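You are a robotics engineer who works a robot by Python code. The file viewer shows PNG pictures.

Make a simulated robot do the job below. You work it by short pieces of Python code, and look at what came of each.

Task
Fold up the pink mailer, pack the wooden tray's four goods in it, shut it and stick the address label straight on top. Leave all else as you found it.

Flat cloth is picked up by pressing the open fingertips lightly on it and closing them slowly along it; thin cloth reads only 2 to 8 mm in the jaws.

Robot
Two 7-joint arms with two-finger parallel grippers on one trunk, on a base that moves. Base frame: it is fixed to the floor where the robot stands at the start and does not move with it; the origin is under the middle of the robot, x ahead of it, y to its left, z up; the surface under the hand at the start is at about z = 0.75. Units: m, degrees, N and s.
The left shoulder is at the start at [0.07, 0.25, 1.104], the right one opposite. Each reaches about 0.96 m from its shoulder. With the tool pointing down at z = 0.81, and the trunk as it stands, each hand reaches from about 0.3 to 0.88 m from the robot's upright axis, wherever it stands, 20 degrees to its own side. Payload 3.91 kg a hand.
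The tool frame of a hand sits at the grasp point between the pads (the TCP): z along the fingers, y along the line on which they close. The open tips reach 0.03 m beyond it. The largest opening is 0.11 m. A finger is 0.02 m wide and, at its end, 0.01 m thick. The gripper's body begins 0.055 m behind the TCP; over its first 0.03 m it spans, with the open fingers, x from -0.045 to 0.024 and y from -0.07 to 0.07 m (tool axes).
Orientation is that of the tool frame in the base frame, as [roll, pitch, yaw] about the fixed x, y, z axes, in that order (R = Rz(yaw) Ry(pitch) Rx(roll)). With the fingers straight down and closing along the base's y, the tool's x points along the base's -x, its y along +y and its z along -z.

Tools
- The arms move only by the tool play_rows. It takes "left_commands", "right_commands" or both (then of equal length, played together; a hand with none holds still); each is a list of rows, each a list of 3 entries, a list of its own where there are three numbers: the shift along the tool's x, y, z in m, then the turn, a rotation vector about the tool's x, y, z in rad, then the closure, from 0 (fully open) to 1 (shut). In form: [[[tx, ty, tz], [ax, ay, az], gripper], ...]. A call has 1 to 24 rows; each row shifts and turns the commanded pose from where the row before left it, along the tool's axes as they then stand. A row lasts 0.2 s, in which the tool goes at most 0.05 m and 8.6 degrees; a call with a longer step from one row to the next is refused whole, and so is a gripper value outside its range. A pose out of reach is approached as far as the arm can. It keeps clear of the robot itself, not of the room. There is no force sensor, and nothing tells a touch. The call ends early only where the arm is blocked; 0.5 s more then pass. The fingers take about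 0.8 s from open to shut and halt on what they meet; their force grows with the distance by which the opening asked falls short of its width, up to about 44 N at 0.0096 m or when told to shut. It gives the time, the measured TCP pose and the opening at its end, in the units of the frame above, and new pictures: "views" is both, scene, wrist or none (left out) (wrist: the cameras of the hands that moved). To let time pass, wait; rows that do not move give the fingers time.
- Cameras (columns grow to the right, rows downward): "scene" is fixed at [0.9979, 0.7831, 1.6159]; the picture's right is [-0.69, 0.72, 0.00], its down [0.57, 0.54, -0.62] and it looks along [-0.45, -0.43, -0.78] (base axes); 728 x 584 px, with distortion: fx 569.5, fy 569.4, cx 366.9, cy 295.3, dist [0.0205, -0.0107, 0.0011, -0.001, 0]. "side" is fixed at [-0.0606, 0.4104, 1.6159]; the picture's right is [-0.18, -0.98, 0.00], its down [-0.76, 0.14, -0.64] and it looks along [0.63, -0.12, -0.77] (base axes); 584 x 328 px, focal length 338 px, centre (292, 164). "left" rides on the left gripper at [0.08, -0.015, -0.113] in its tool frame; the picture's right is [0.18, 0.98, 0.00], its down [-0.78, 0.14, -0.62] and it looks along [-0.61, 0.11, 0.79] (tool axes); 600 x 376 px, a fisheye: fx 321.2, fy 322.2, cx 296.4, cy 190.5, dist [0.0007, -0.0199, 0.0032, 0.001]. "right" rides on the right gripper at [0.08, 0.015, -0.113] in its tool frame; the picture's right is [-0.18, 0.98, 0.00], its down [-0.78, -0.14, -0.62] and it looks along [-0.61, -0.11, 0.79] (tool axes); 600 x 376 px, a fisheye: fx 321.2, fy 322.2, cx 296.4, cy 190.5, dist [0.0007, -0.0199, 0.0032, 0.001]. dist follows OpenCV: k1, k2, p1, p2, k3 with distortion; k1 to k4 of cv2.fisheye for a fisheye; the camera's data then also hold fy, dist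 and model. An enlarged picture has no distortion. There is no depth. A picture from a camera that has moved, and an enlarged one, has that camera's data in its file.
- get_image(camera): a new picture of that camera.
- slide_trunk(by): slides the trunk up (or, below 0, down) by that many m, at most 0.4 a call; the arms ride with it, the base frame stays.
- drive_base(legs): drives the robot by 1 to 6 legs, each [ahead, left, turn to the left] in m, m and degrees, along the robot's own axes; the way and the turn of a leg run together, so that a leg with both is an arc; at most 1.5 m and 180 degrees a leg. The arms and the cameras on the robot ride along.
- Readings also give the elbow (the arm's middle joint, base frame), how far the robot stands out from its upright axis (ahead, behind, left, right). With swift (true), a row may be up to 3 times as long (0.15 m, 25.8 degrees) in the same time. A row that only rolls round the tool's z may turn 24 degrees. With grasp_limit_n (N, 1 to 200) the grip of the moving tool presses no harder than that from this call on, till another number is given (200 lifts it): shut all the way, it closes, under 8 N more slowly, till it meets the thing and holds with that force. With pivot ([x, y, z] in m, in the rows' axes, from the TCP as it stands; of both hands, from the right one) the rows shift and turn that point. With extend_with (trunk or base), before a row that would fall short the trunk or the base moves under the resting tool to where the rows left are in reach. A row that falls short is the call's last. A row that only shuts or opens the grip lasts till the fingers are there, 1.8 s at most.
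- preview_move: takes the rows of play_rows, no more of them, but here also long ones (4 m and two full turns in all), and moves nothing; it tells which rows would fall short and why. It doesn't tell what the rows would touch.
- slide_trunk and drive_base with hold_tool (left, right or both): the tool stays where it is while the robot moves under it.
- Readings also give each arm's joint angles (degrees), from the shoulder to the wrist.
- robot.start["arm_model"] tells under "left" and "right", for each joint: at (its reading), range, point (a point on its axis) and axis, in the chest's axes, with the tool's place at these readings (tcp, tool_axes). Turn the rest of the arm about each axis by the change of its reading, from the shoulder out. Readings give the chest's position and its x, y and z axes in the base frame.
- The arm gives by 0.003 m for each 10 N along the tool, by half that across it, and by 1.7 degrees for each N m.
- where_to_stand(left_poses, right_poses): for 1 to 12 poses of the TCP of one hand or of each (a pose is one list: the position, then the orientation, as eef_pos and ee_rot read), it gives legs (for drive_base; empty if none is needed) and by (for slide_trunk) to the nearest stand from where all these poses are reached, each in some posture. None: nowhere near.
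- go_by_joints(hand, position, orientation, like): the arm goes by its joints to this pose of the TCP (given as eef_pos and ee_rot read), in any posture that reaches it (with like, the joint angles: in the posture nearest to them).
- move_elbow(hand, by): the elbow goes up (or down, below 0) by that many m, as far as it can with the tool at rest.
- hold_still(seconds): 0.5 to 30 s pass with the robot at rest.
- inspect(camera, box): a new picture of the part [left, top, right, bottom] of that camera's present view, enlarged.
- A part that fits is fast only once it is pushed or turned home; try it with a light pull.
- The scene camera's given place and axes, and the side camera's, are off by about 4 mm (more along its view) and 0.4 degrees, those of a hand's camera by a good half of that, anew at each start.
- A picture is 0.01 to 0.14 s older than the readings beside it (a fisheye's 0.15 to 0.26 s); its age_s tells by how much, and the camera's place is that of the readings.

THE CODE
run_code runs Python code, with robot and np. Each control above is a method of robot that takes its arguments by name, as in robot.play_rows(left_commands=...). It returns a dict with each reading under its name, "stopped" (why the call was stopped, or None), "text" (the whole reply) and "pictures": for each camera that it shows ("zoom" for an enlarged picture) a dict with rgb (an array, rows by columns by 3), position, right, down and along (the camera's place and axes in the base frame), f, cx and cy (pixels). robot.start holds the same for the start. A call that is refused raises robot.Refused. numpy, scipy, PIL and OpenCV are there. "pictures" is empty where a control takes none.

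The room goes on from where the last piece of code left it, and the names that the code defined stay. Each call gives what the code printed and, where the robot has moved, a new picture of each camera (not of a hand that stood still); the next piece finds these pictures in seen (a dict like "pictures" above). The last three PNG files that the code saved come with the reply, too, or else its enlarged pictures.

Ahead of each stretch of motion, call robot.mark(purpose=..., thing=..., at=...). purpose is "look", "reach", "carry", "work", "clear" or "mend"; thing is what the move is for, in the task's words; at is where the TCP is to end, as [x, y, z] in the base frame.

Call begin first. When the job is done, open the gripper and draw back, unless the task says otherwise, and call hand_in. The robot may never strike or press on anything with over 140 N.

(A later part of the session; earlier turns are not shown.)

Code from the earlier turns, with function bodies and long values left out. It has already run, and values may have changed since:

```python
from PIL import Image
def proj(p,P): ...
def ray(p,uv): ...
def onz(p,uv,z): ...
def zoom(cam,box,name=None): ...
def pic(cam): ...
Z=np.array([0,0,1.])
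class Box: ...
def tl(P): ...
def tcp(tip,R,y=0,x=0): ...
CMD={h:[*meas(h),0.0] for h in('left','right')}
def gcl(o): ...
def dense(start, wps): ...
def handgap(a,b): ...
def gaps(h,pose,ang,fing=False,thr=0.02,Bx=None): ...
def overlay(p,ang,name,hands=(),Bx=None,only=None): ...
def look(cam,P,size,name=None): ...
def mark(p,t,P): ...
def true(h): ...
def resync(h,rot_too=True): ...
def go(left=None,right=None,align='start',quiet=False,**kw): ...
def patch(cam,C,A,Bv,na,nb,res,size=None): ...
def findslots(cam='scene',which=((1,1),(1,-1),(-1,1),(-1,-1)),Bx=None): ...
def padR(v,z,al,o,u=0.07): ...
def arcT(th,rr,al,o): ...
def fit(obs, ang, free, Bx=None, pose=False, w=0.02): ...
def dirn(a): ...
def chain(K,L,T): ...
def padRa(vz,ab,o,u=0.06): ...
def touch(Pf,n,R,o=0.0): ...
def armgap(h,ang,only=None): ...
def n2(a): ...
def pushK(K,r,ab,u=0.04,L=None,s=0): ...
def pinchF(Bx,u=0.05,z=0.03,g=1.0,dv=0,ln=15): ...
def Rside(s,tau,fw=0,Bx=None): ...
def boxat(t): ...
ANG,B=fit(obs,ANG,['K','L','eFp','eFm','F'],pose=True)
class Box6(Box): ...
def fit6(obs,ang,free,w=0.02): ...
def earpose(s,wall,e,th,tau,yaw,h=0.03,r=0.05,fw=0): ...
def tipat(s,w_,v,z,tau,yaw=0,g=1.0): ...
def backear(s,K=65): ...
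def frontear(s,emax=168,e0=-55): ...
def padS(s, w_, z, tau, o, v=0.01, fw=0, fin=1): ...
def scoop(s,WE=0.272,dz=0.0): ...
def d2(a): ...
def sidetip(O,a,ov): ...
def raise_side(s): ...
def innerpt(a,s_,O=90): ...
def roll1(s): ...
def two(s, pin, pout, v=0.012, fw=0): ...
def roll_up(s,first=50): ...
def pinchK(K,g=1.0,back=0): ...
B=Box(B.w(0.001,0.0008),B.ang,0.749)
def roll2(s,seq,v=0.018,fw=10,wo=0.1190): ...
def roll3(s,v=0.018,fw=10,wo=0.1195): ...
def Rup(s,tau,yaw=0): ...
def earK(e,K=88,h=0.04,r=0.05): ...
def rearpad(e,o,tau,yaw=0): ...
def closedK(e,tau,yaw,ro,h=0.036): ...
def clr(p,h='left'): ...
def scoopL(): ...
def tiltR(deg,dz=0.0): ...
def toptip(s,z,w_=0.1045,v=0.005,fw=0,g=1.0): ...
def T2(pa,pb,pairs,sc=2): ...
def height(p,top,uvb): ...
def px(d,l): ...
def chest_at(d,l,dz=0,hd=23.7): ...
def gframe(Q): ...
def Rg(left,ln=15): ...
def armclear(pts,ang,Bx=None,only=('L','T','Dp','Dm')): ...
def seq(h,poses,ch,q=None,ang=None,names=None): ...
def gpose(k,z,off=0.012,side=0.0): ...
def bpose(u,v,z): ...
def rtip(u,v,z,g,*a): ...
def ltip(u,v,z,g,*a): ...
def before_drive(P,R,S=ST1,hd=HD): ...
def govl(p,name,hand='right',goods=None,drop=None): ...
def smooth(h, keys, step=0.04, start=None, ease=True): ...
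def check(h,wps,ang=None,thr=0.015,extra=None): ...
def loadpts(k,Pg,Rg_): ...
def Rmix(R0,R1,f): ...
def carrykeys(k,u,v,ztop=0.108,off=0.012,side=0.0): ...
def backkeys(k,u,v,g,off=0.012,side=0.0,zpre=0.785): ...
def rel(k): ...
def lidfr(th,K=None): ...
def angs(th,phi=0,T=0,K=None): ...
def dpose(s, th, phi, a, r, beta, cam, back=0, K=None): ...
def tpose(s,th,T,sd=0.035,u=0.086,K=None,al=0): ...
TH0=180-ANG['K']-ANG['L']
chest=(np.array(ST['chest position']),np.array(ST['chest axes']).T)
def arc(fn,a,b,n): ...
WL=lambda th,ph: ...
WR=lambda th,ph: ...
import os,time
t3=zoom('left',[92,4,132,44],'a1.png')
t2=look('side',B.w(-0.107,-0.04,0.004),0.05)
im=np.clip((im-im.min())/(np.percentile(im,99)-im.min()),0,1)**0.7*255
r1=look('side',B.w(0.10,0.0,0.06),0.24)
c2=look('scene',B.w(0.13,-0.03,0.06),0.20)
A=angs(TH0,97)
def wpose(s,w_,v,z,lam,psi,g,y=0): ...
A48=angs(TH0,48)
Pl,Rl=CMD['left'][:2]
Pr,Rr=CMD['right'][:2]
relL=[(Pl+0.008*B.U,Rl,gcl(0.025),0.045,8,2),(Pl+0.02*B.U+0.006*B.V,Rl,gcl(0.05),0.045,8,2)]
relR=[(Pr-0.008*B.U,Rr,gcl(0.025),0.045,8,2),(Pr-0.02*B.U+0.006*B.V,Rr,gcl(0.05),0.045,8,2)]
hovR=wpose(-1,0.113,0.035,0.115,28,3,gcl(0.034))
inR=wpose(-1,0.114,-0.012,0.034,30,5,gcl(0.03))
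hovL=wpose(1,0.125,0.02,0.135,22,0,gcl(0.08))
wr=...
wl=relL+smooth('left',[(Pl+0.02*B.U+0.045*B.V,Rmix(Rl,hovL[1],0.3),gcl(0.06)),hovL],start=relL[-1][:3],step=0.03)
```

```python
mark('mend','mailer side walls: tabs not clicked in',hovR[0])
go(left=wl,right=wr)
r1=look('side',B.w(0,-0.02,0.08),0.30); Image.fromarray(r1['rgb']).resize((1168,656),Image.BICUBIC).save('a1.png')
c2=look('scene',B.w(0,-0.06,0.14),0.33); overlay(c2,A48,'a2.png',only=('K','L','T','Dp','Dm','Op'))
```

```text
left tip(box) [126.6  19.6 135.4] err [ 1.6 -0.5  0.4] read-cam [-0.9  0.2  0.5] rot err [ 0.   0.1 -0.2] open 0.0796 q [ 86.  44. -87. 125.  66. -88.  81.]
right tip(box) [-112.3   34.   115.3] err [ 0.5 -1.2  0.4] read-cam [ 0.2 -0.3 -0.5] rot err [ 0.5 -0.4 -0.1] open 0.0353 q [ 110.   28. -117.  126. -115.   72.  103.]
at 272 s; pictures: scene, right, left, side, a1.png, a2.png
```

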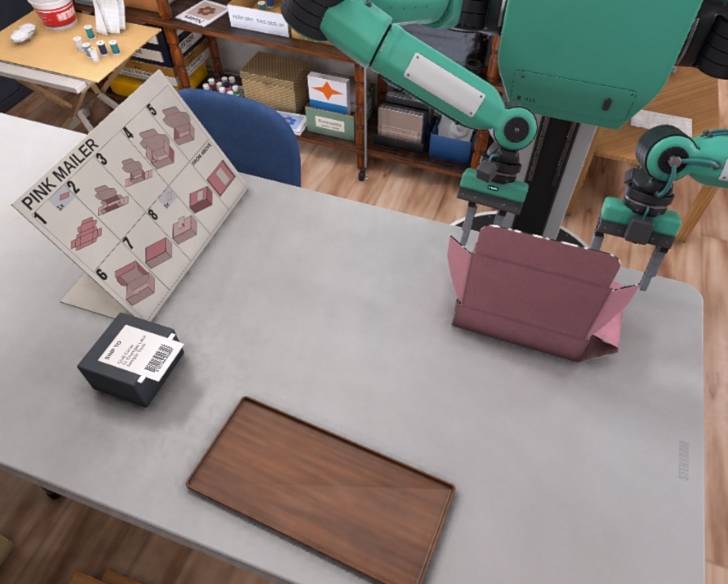

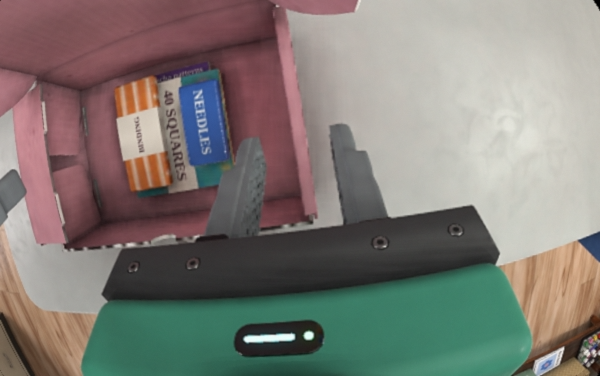

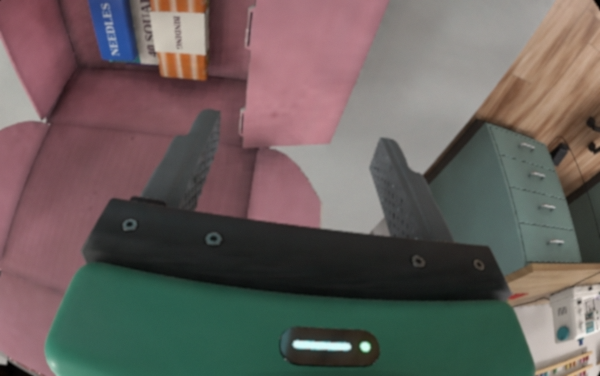

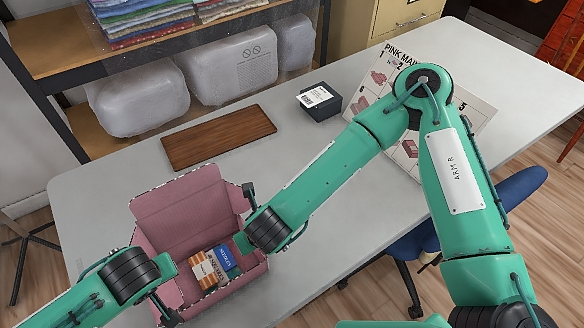

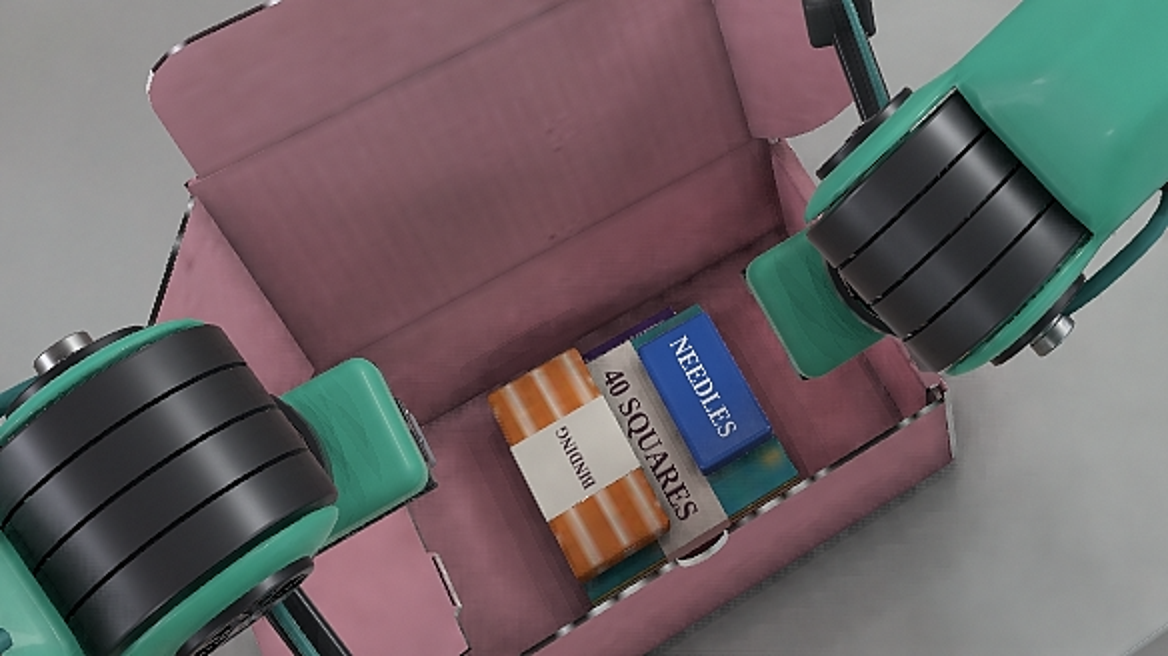

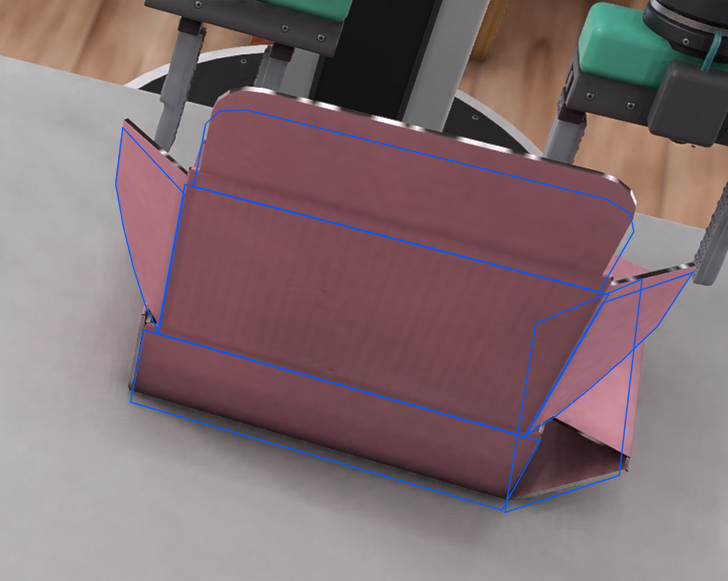

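```python
wr1=zoom('right',[20,10,340,260],'a1.png')
wr2=zoom('right',[40,80,130,240]); Image.fromarray(wr2['rgb']).resize((1000,1000),Image.BICUBIC).save('a2.png')
c3=look('scene',B.w(0.02,-0.07,0.05),0.25,'a3.png')
```

```text
at 272 s; pictures: a1.png, a2.png, a3.png
```

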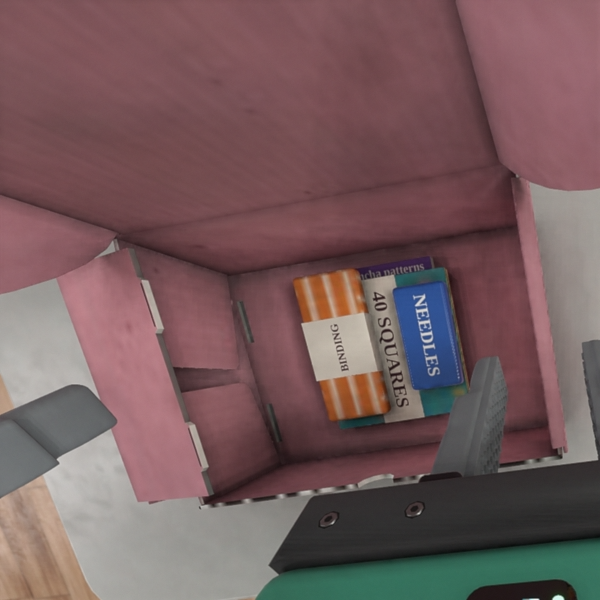

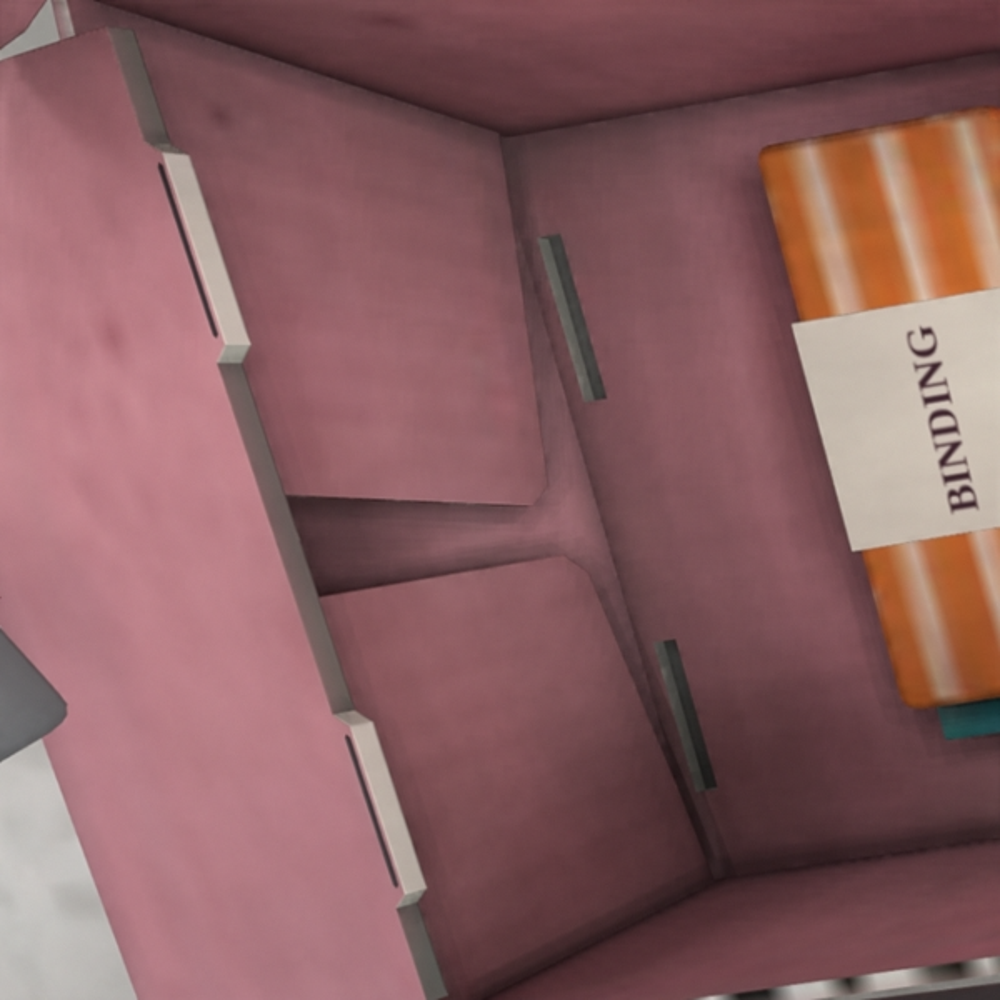

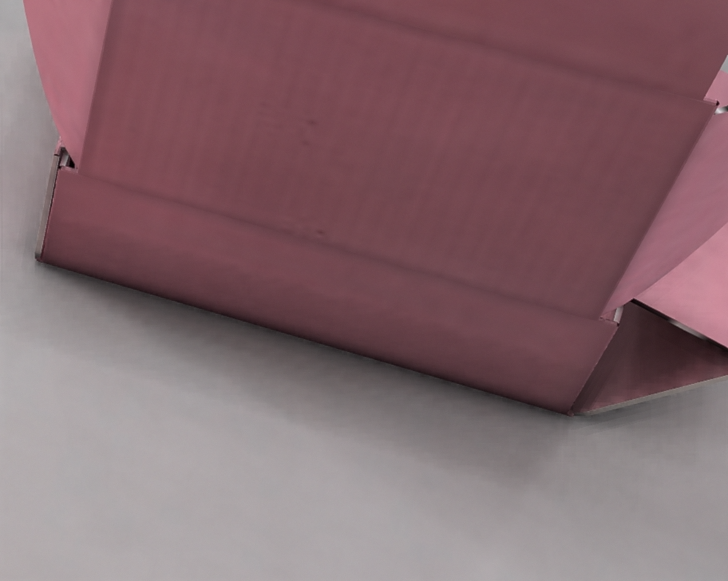

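```python
sc=lambda uv:(np.array(uv)+0.5)*0.6-0.5
for uv in[(540,238),(560,235),(606,399),(586,402),(657,642),(674,640),(715,787),(697,790)]: print((B.l(onz(wr2,sc(uv),0.7525))*1000).round(1))
for uv in[(762,148),(900,705)]: print('binding',(B.l(onz(wr2,sc(uv),0.749+0.029))*1000).round(1))
obs=[(c3,'K',0,(44,261)),(c3,'K',1,(572,413)),(c3,'K',3,(60,168)),(c3,'K',2,(616,322)),
     (c2,'L',3,(188,171)),(c2,'L',2,(612,277)),(c2,'Dm',5,(124,120)),(c2,'Dp',5,(694,266)),(c2,'T',(4,5),(400,121)),(c2,'Op',1,(627,469)),
     (wr2,'Ip',1,sc((122,30))),(wr1,'Ip',2,(208,495)),(wr1,'Ip',0,(60,278)),(wr1,'Ip',3,(137,499)),(wr1,'F',2,(201,507)),(wr1,'F',3,(560,456))]
A2,B2=fit(obs,A48,['K','L','T','Dm','Dp','Op','Sp','Ip','F'],pose=True)
overlay(wr1,A2,'a1.png',Bx=B2,only=('base','F','K','Op','Ip','Im','Om','Dp','Dm'),hands=('right',)); overlay(c2,A2,'a2.png',Bx=B2,only=('K','L','T','Dp','Dm','Op'))
wl1=zoom('left',[20,0,460,220]); overlay(wl1,A2,'a3.png',Bx=B2,only=('base','K','Op','Ip','Im'),hands=('left',))
```

```text
[105.7 -40.8   3.5]
[101.8 -40.7   3.5]
[101.8 -10.6   3.5]
[105.8 -10.6   3.5]
[105.2  35.7   3.5]
[101.7  35.9   3.5]
[101.8  65.5   3.5]
[105.5  65.6   3.5]
binding [ 43.2 -42.3  29. ]
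binding [44.  52.5 29. ]
{'K': np.float64(83.3), 'L': np.float64(2.4), 'T': np.float64(3.8), 'Dm': np.float64(47.5), 'Dp': np.float64(45.0), 'Op': np.float64(45.9), 'Sp': np.float64(111.0), 'Ip': np.float64(7.1), 'F': np.float64(87.6)} pose [-0.8144 11.1952  0.5512] rms px 3.0
at 272 s; pictures: a1.png, a2.png, a3.png
```

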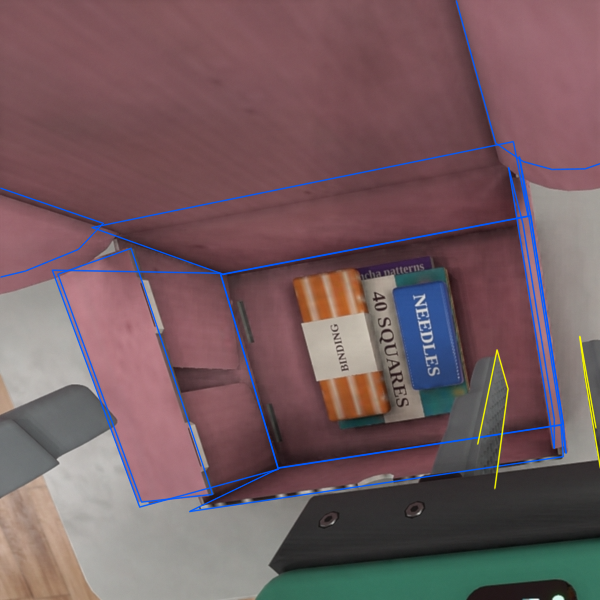

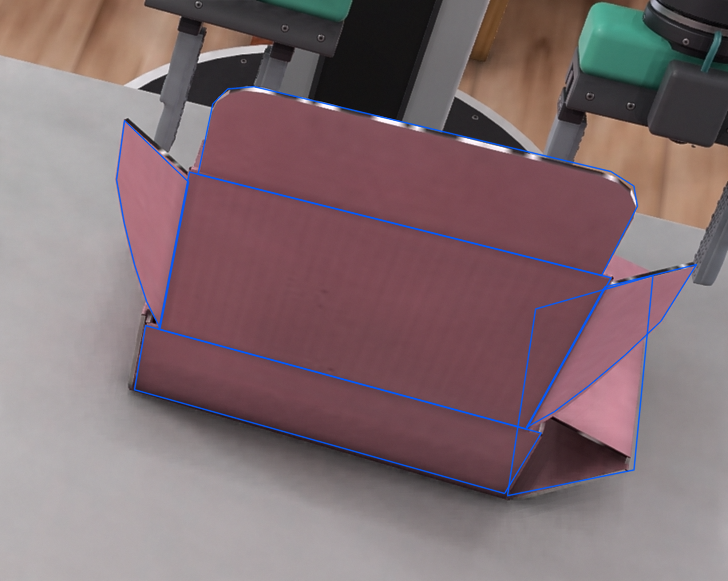

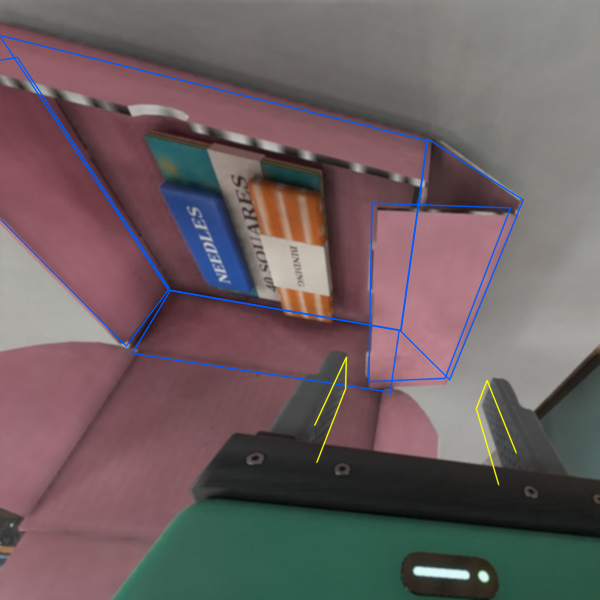

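```python
B=Box(B.w(-0.001,0.0115),B.ang+0.3,0.749)
ANG.update(K=86,L=0,T=2,Dm=47,Dp=45,Op=47,Sp=58,Ip=58,F=87)
p1=wpose(-1,0.117,0.01,0.075,30,4,gcl(0.034)); p2=wpose(-1,0.117,-0.022,0.036,30,4,gcl(0.03))
wp=smooth('right',[p1,p2],step=0.025); check('right',wp,thr=0.02); print(gaps('right',p2,ANG,thr=0.025))
mark('mend','right side wall: press tabs home',p2[0])
go(right=wp)
wr1=zoom('right',[150,20,450,230]); overlay(wr1,ANG,'a1.png',only=('Im','Om'),hands=('right',))
wl1=zoom('left',[0,0,120,110],'a2.png')
wl2=zoom('left',[-0,0,600,376],'a3.png')
```

```text
right gaps {'eFm': 10, 'Om': 12, 'Im': 6, 'eKm': 9, 'F': 19, 'Dm': 13}
{'F': 19, 'eFm': 16, 'Om': 12, 'Im': 12, 'Dm': 13}
right tip(box) [-116.6  -22.1   35.3] err [ 0.3 -0.1 -0.7] read-cam [0.1 0.1 0.5] rot err [ 0.1 -0.1 -0.2] open 0.0325 q [ 101.   25. -123.  117. -127.   68.  104.]
at 273 s; pictures: scene, right, side, a1.png, a2.png, a3.png
```

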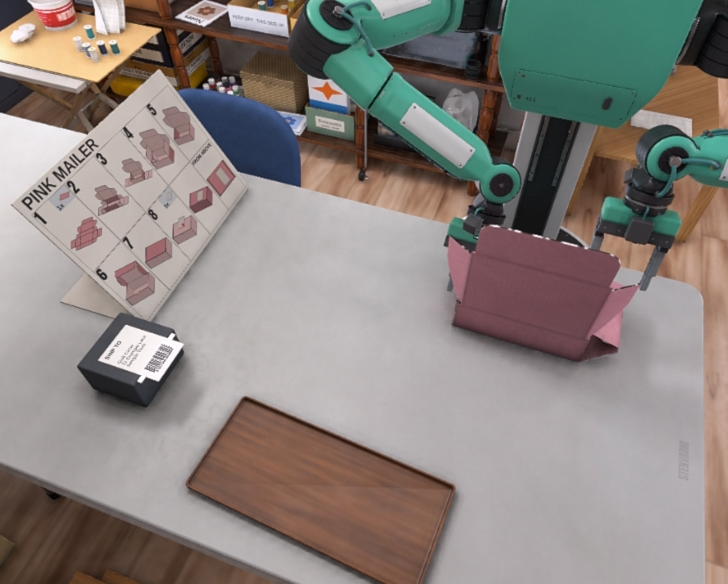

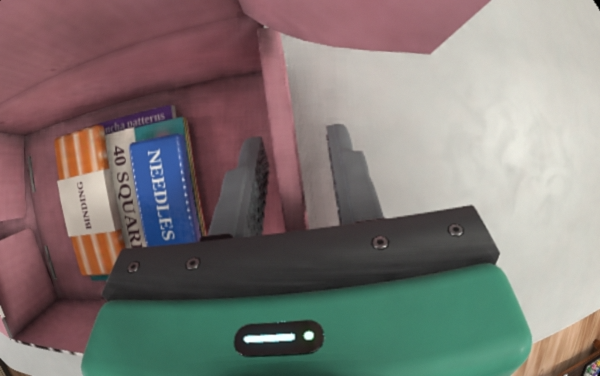

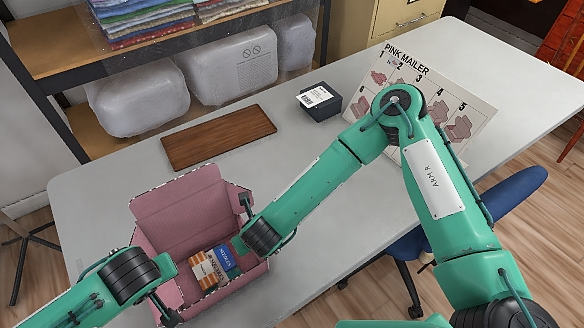

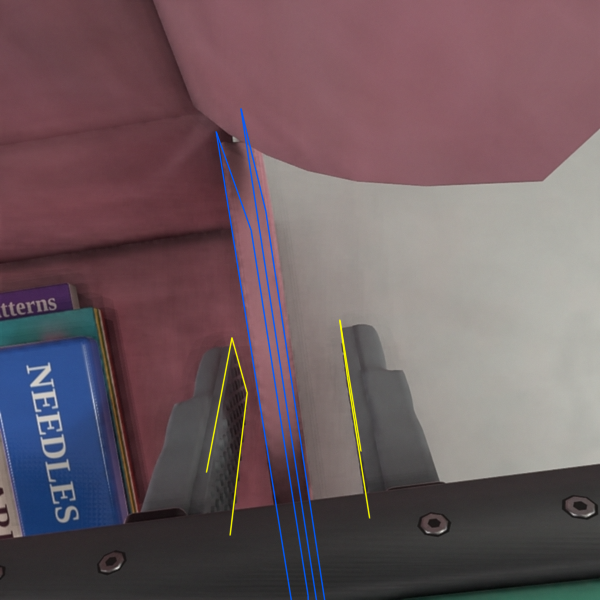

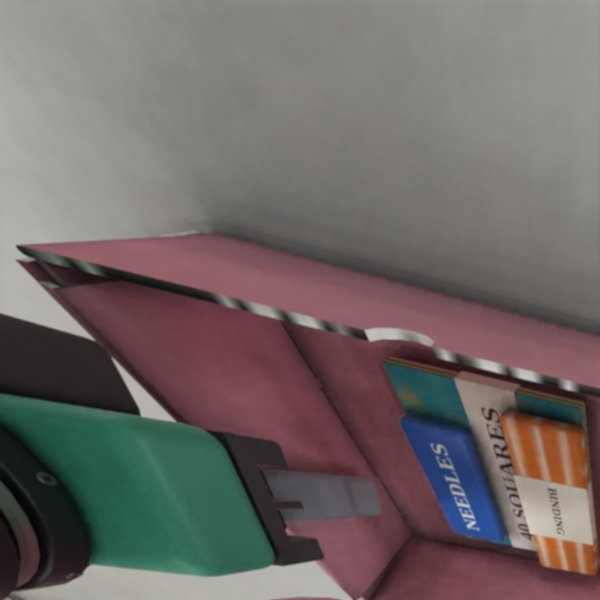

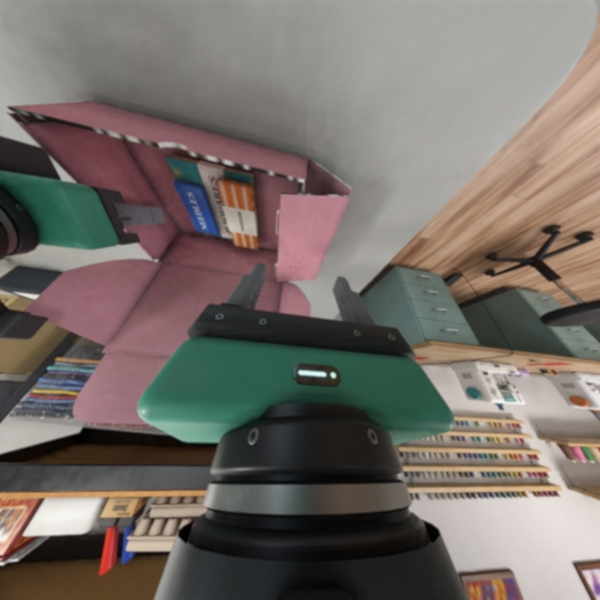

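```python
P,R=true('right')
def intool(p,uv,y):
    o=R.T@(p['position']-P); d=R.T@ray(p,uv); return o+d*(y-o[1])/d[1]
for uv in[(105,347),(140,412),(0,315)]: print('blackbox',[(intool(wl1,uv,y)*1000).round(0) for y in(-0.015,-0.025)])
for uv in[(284,443),(325,558),(213,432),(278,566)]: print('rail',[(intool(wl1,uv,y)*1000).round(0) for y in(-0.06,-0.068)])
for uv in[(378,483),(381,514)]: print('tip',(intool(wl1,uv,-0.027)*1000).round(0))
def enh(p,name,size=(1000,1000)):
    im=p['rgb'].astype(float); lo,hi=np.percentile(im,0.5),np.percentile(im,99.5); im=np.clip((im-lo)/(hi-lo),0,1)**0.7*255; Image.fromarray(im.astype(np.uint8)).resize(size,Image.BICUBIC).save(name)
def wlook(h,Pw,size):
    p=pic(h); uv=proj(p,Pw)[0]; s=size/np.linalg.norm(Pw-p['position'])*p['f']/2; print(h,'px',uv.round())
    return zoom(h,[max(0,uv[0]-s),max(0,uv[1]-s),min(600,uv[0]+s),min(376,uv[1]+s)])
t=wlook('left',B.w(-0.107,-0.04,0.004),0.06); enh(t,'a1.png')
t=wlook('left',B.w(-0.107,0.0,0.02),0.16); enh(t,'a2.png')
```

```text
blackbox [array([-47., -15., -57.]), array([-46., -25., -66.])]
blackbox [array([-29., -15., -58.]), array([-29., -25., -66.])]
blackbox [array([-48., -15., -78.]), array([-47., -25., -86.])]
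rail [array([-26., -60., -55.]), array([-26., -68., -65.])]
rail [array([ 19., -60., -58.]), array([ 16., -68., -67.])]
rail [array([-26., -60., -80.]), array([-26., -68., -88.])]
rail [array([ 19., -60., -80.]), array([ 16., -68., -88.])]
tip [-11. -27.  39.]
tip [  7. -27.  33.]
left px [70. 47.]
left px [51. 25.]
at 273 s; pictures: a1.png, a2.png
```

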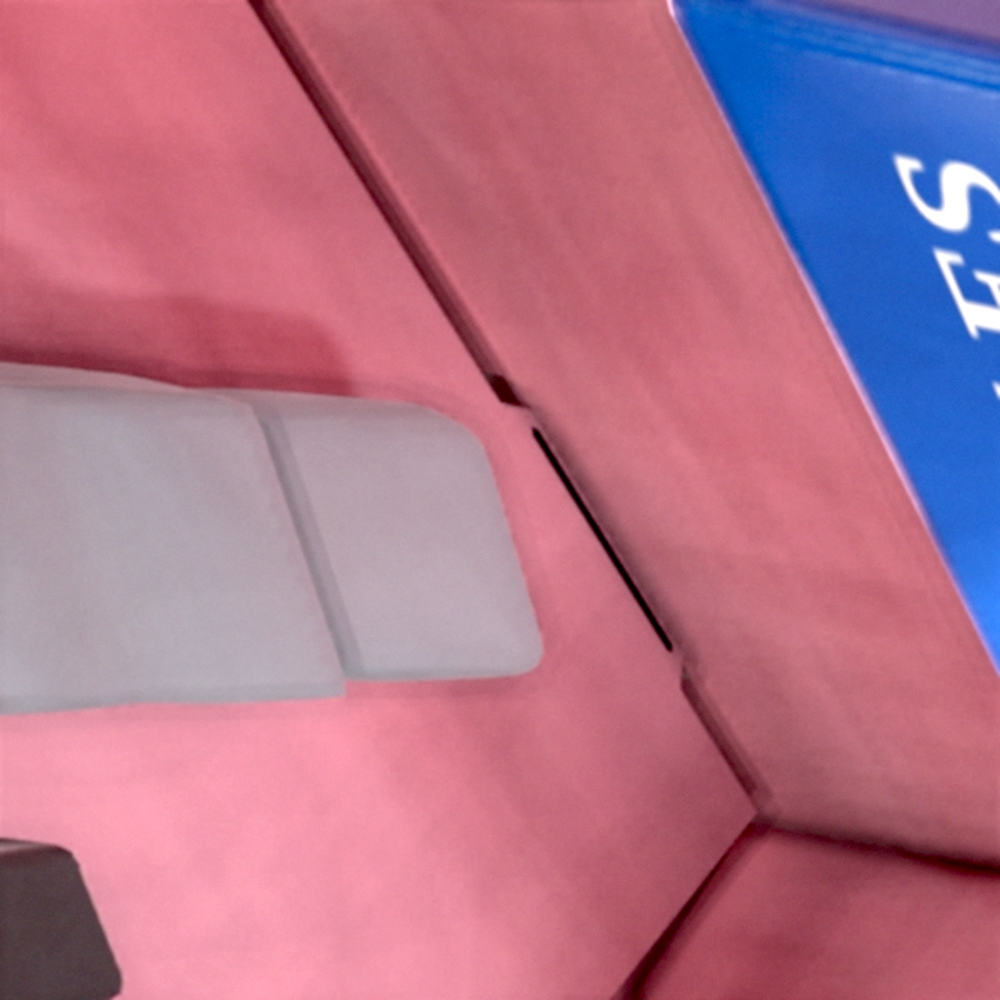

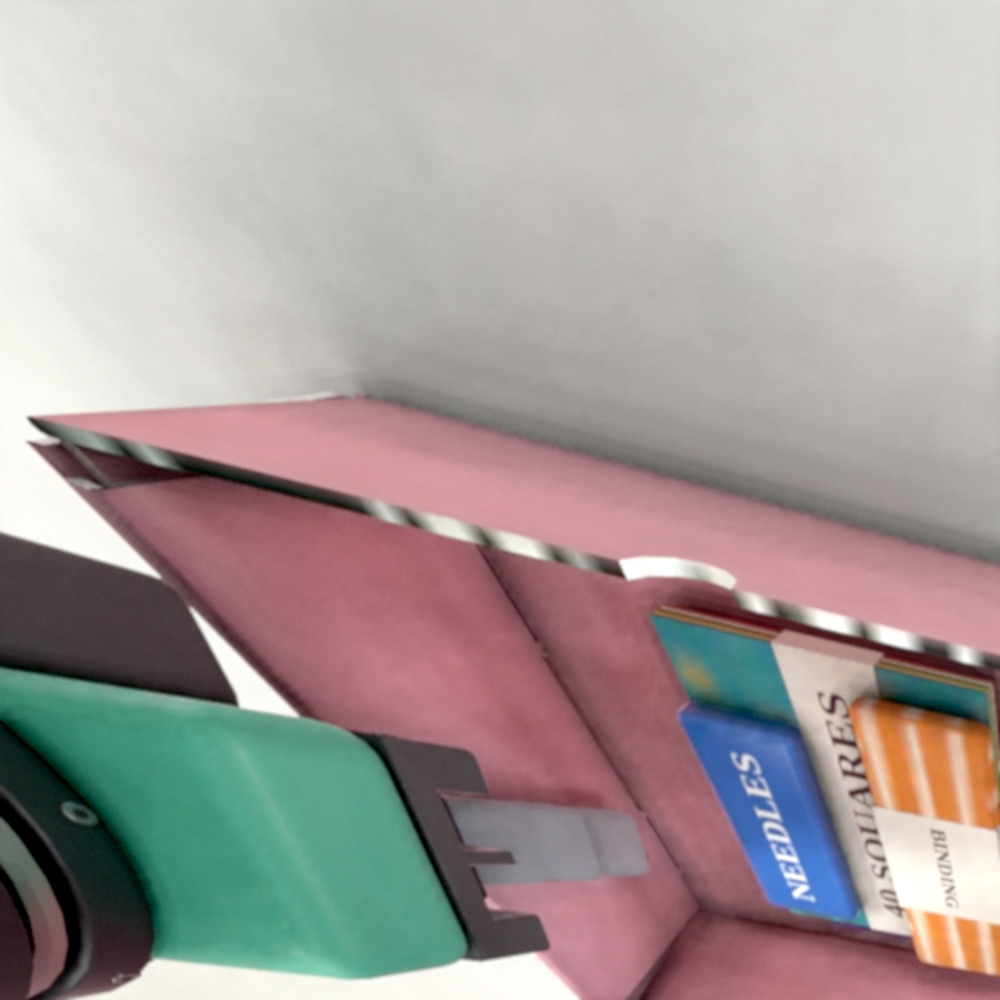

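```python
go(right=[wpose(-1,0.117,-0.024,0.018,30,4,gcl(0.024))+(0.007,)])
t=wlook('left',B.w(-0.107,0.0,0.02),0.16); enh(t,'a2.png')
wr1=zoom('right',[150,20,450,230],'a1.png')
```

```text
right tip(box) [-117.4  -21.8   22.7] err [-0.7  1.5  5.1] read-cam [ 0.   0.6 -0. ] rot err [ 0.5 -1.5  0.1] open 0.0262 q [ 100.   25. -123.  116. -126.   67.  103.]
left px [53. 25.]
at 275 s; pictures: scene, right, side, a2.png, a1.png
```

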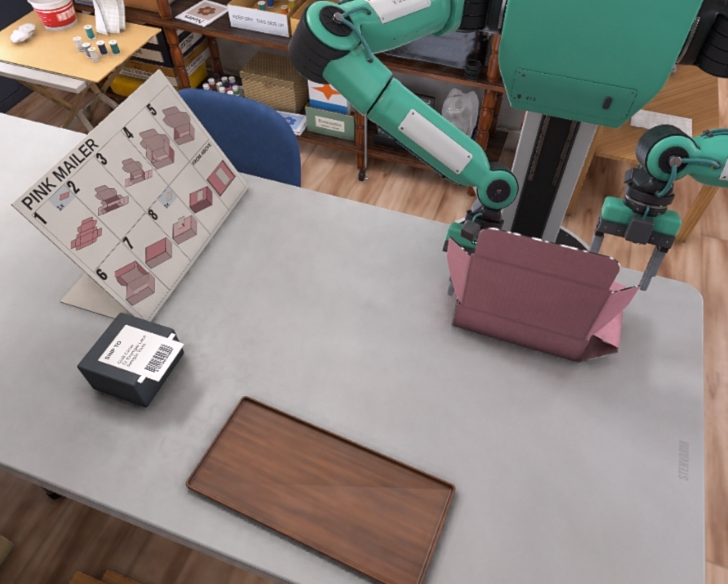

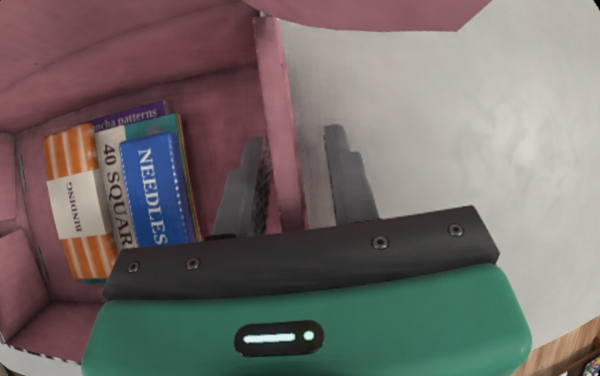

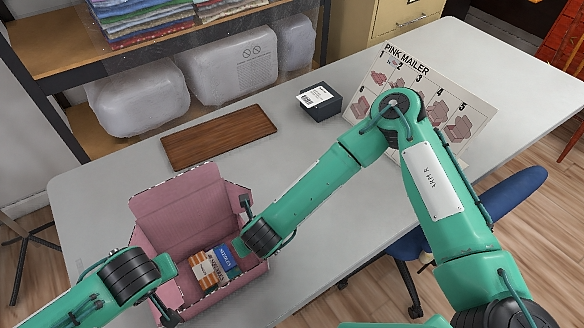

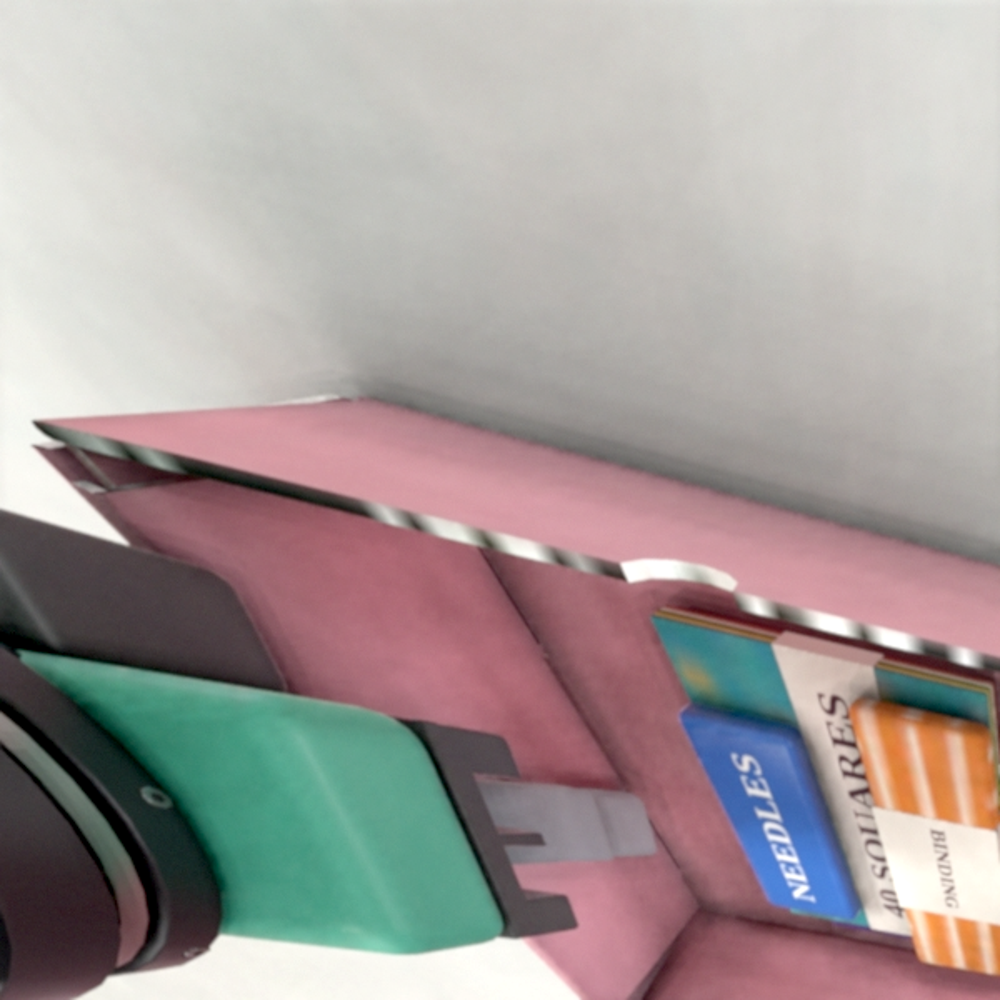

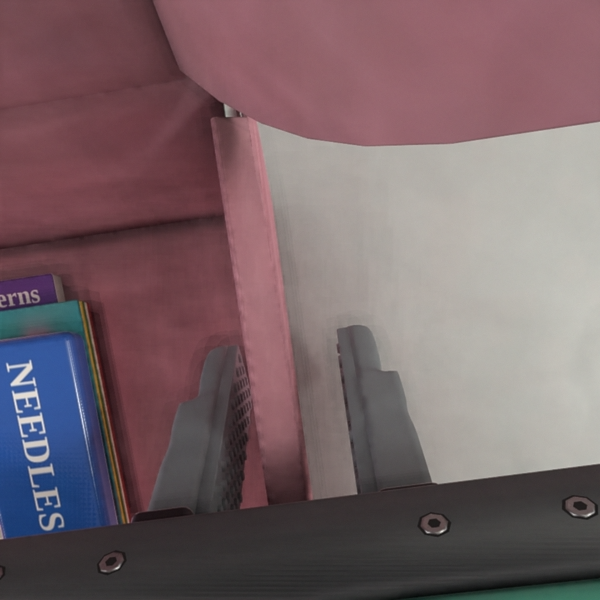

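```python
go(right=[(None,None,1.0)],grasp_limit_n=14)
t=wlook('left',B.w(-0.107,0.0,0.006),0.09); enh(t,'a2.png')
t=wlook('left',B.w(-0.107,-0.04,0.004),0.06); enh(t,'a3.png')
wr1=zoom('right',[150,20,450,230],'a1.png')
```

```text
right tip(box) [-116.8  -21.9   22.8] err [-0.3  1.4  5.2] read-cam [0.3 0.2 0.6] rot err [ 1.  -1.4  0.8] open 0.0101 q [  99.   26. -123.  116. -127.   66.  103.]
left px [61. 17.]
left px [71. 47.]
at 276 s; pictures: scene, right, side, a2.png, a3.png, a1.png
```

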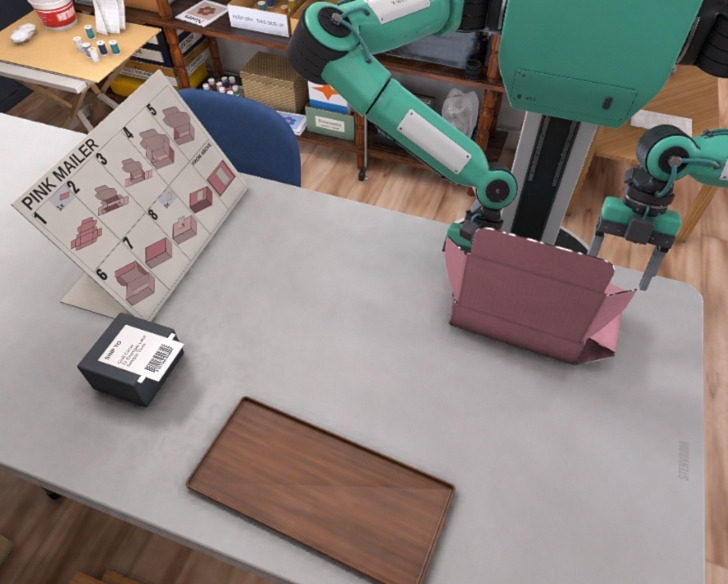

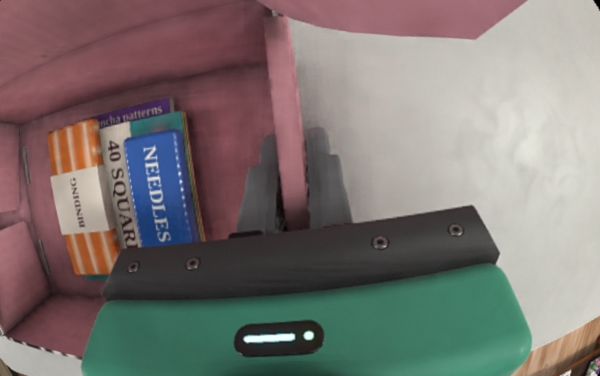

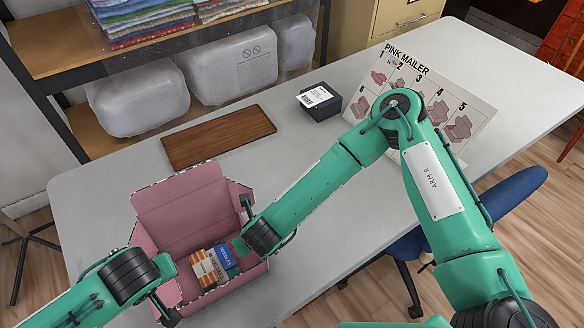

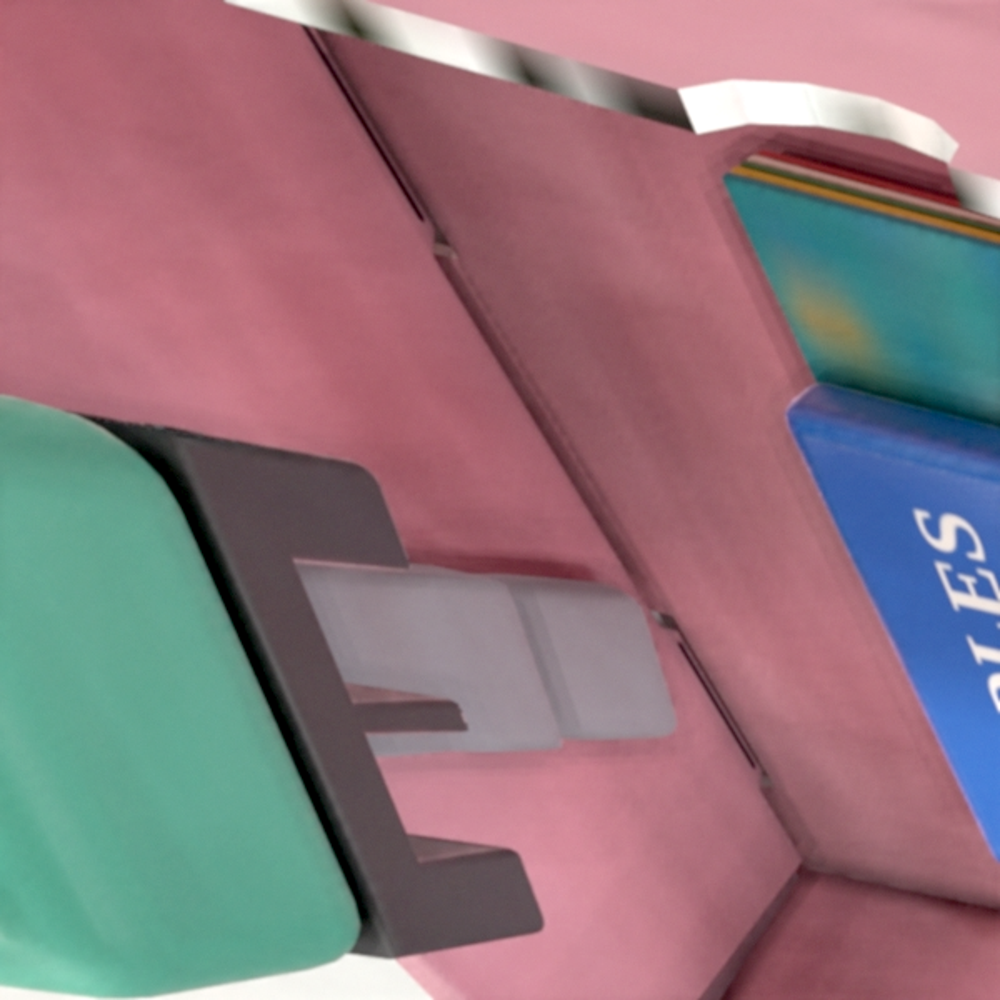

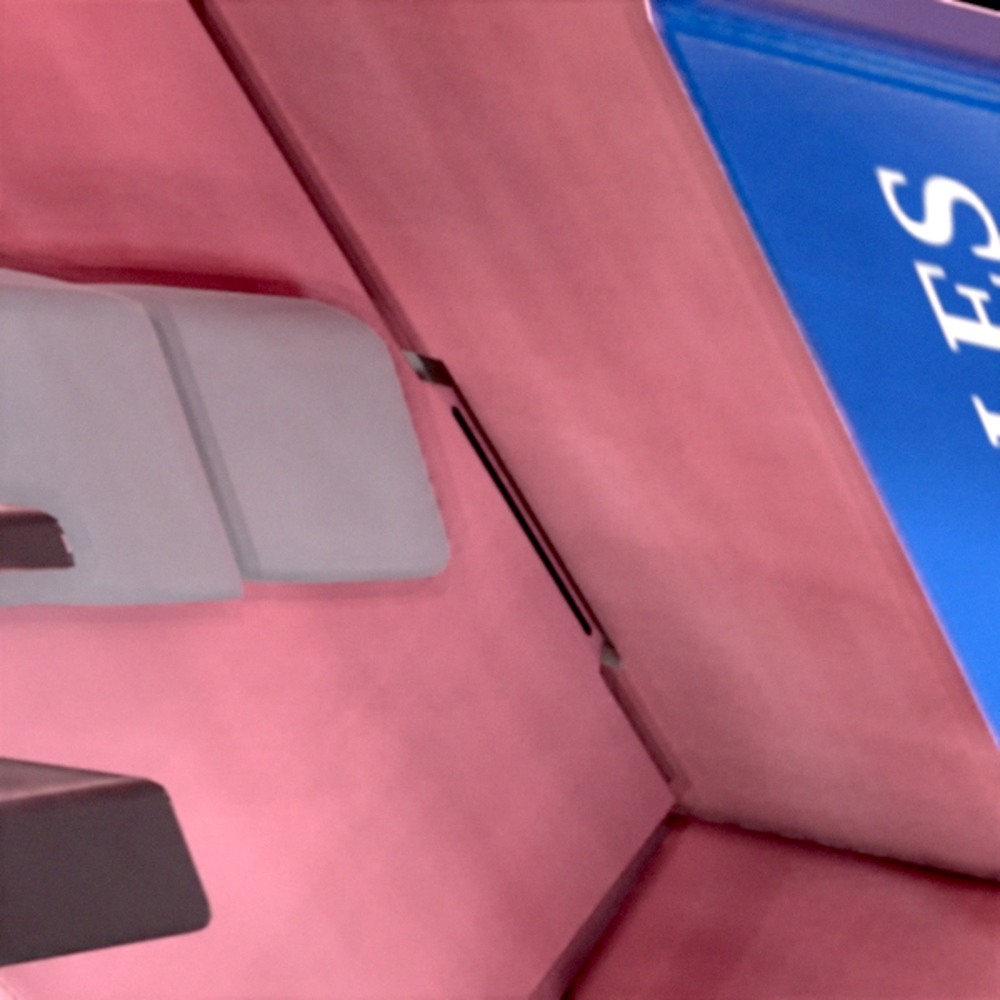

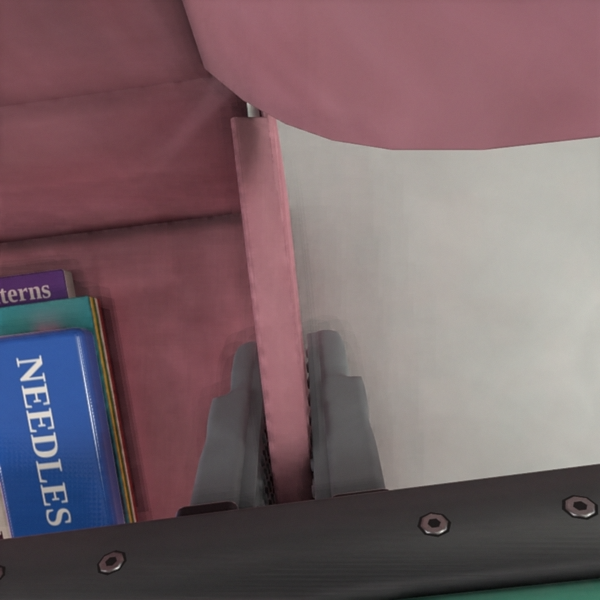

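```python
go(right=[wpose(-1,0.117,-0.021,0.011,26.5,4,1.0)+(0.003,)])
t=wlook('left',B.w(-0.107,0.0,0.006),0.09); enh(t,'a2.png')
t=wlook('left',B.w(-0.107,-0.04,0.004),0.06); enh(t,'a3.png')
wr1=zoom('right',[150,20,450,230],'a1.png')
```

```text
right tip(box) [-117.1  -21.3   19.9] err [-0.7 -0.1  8.9] read-cam [ 0.   0.4 -0.3] rot err [1.2 0.3 0.8] open 0.0105 q [ 100.   25. -123.  115. -124.   65.  102.]
left px [61. 17.]
left px [72. 47.]
at 278 s; pictures: scene, side, a2.png, a3.png, a1.png
```

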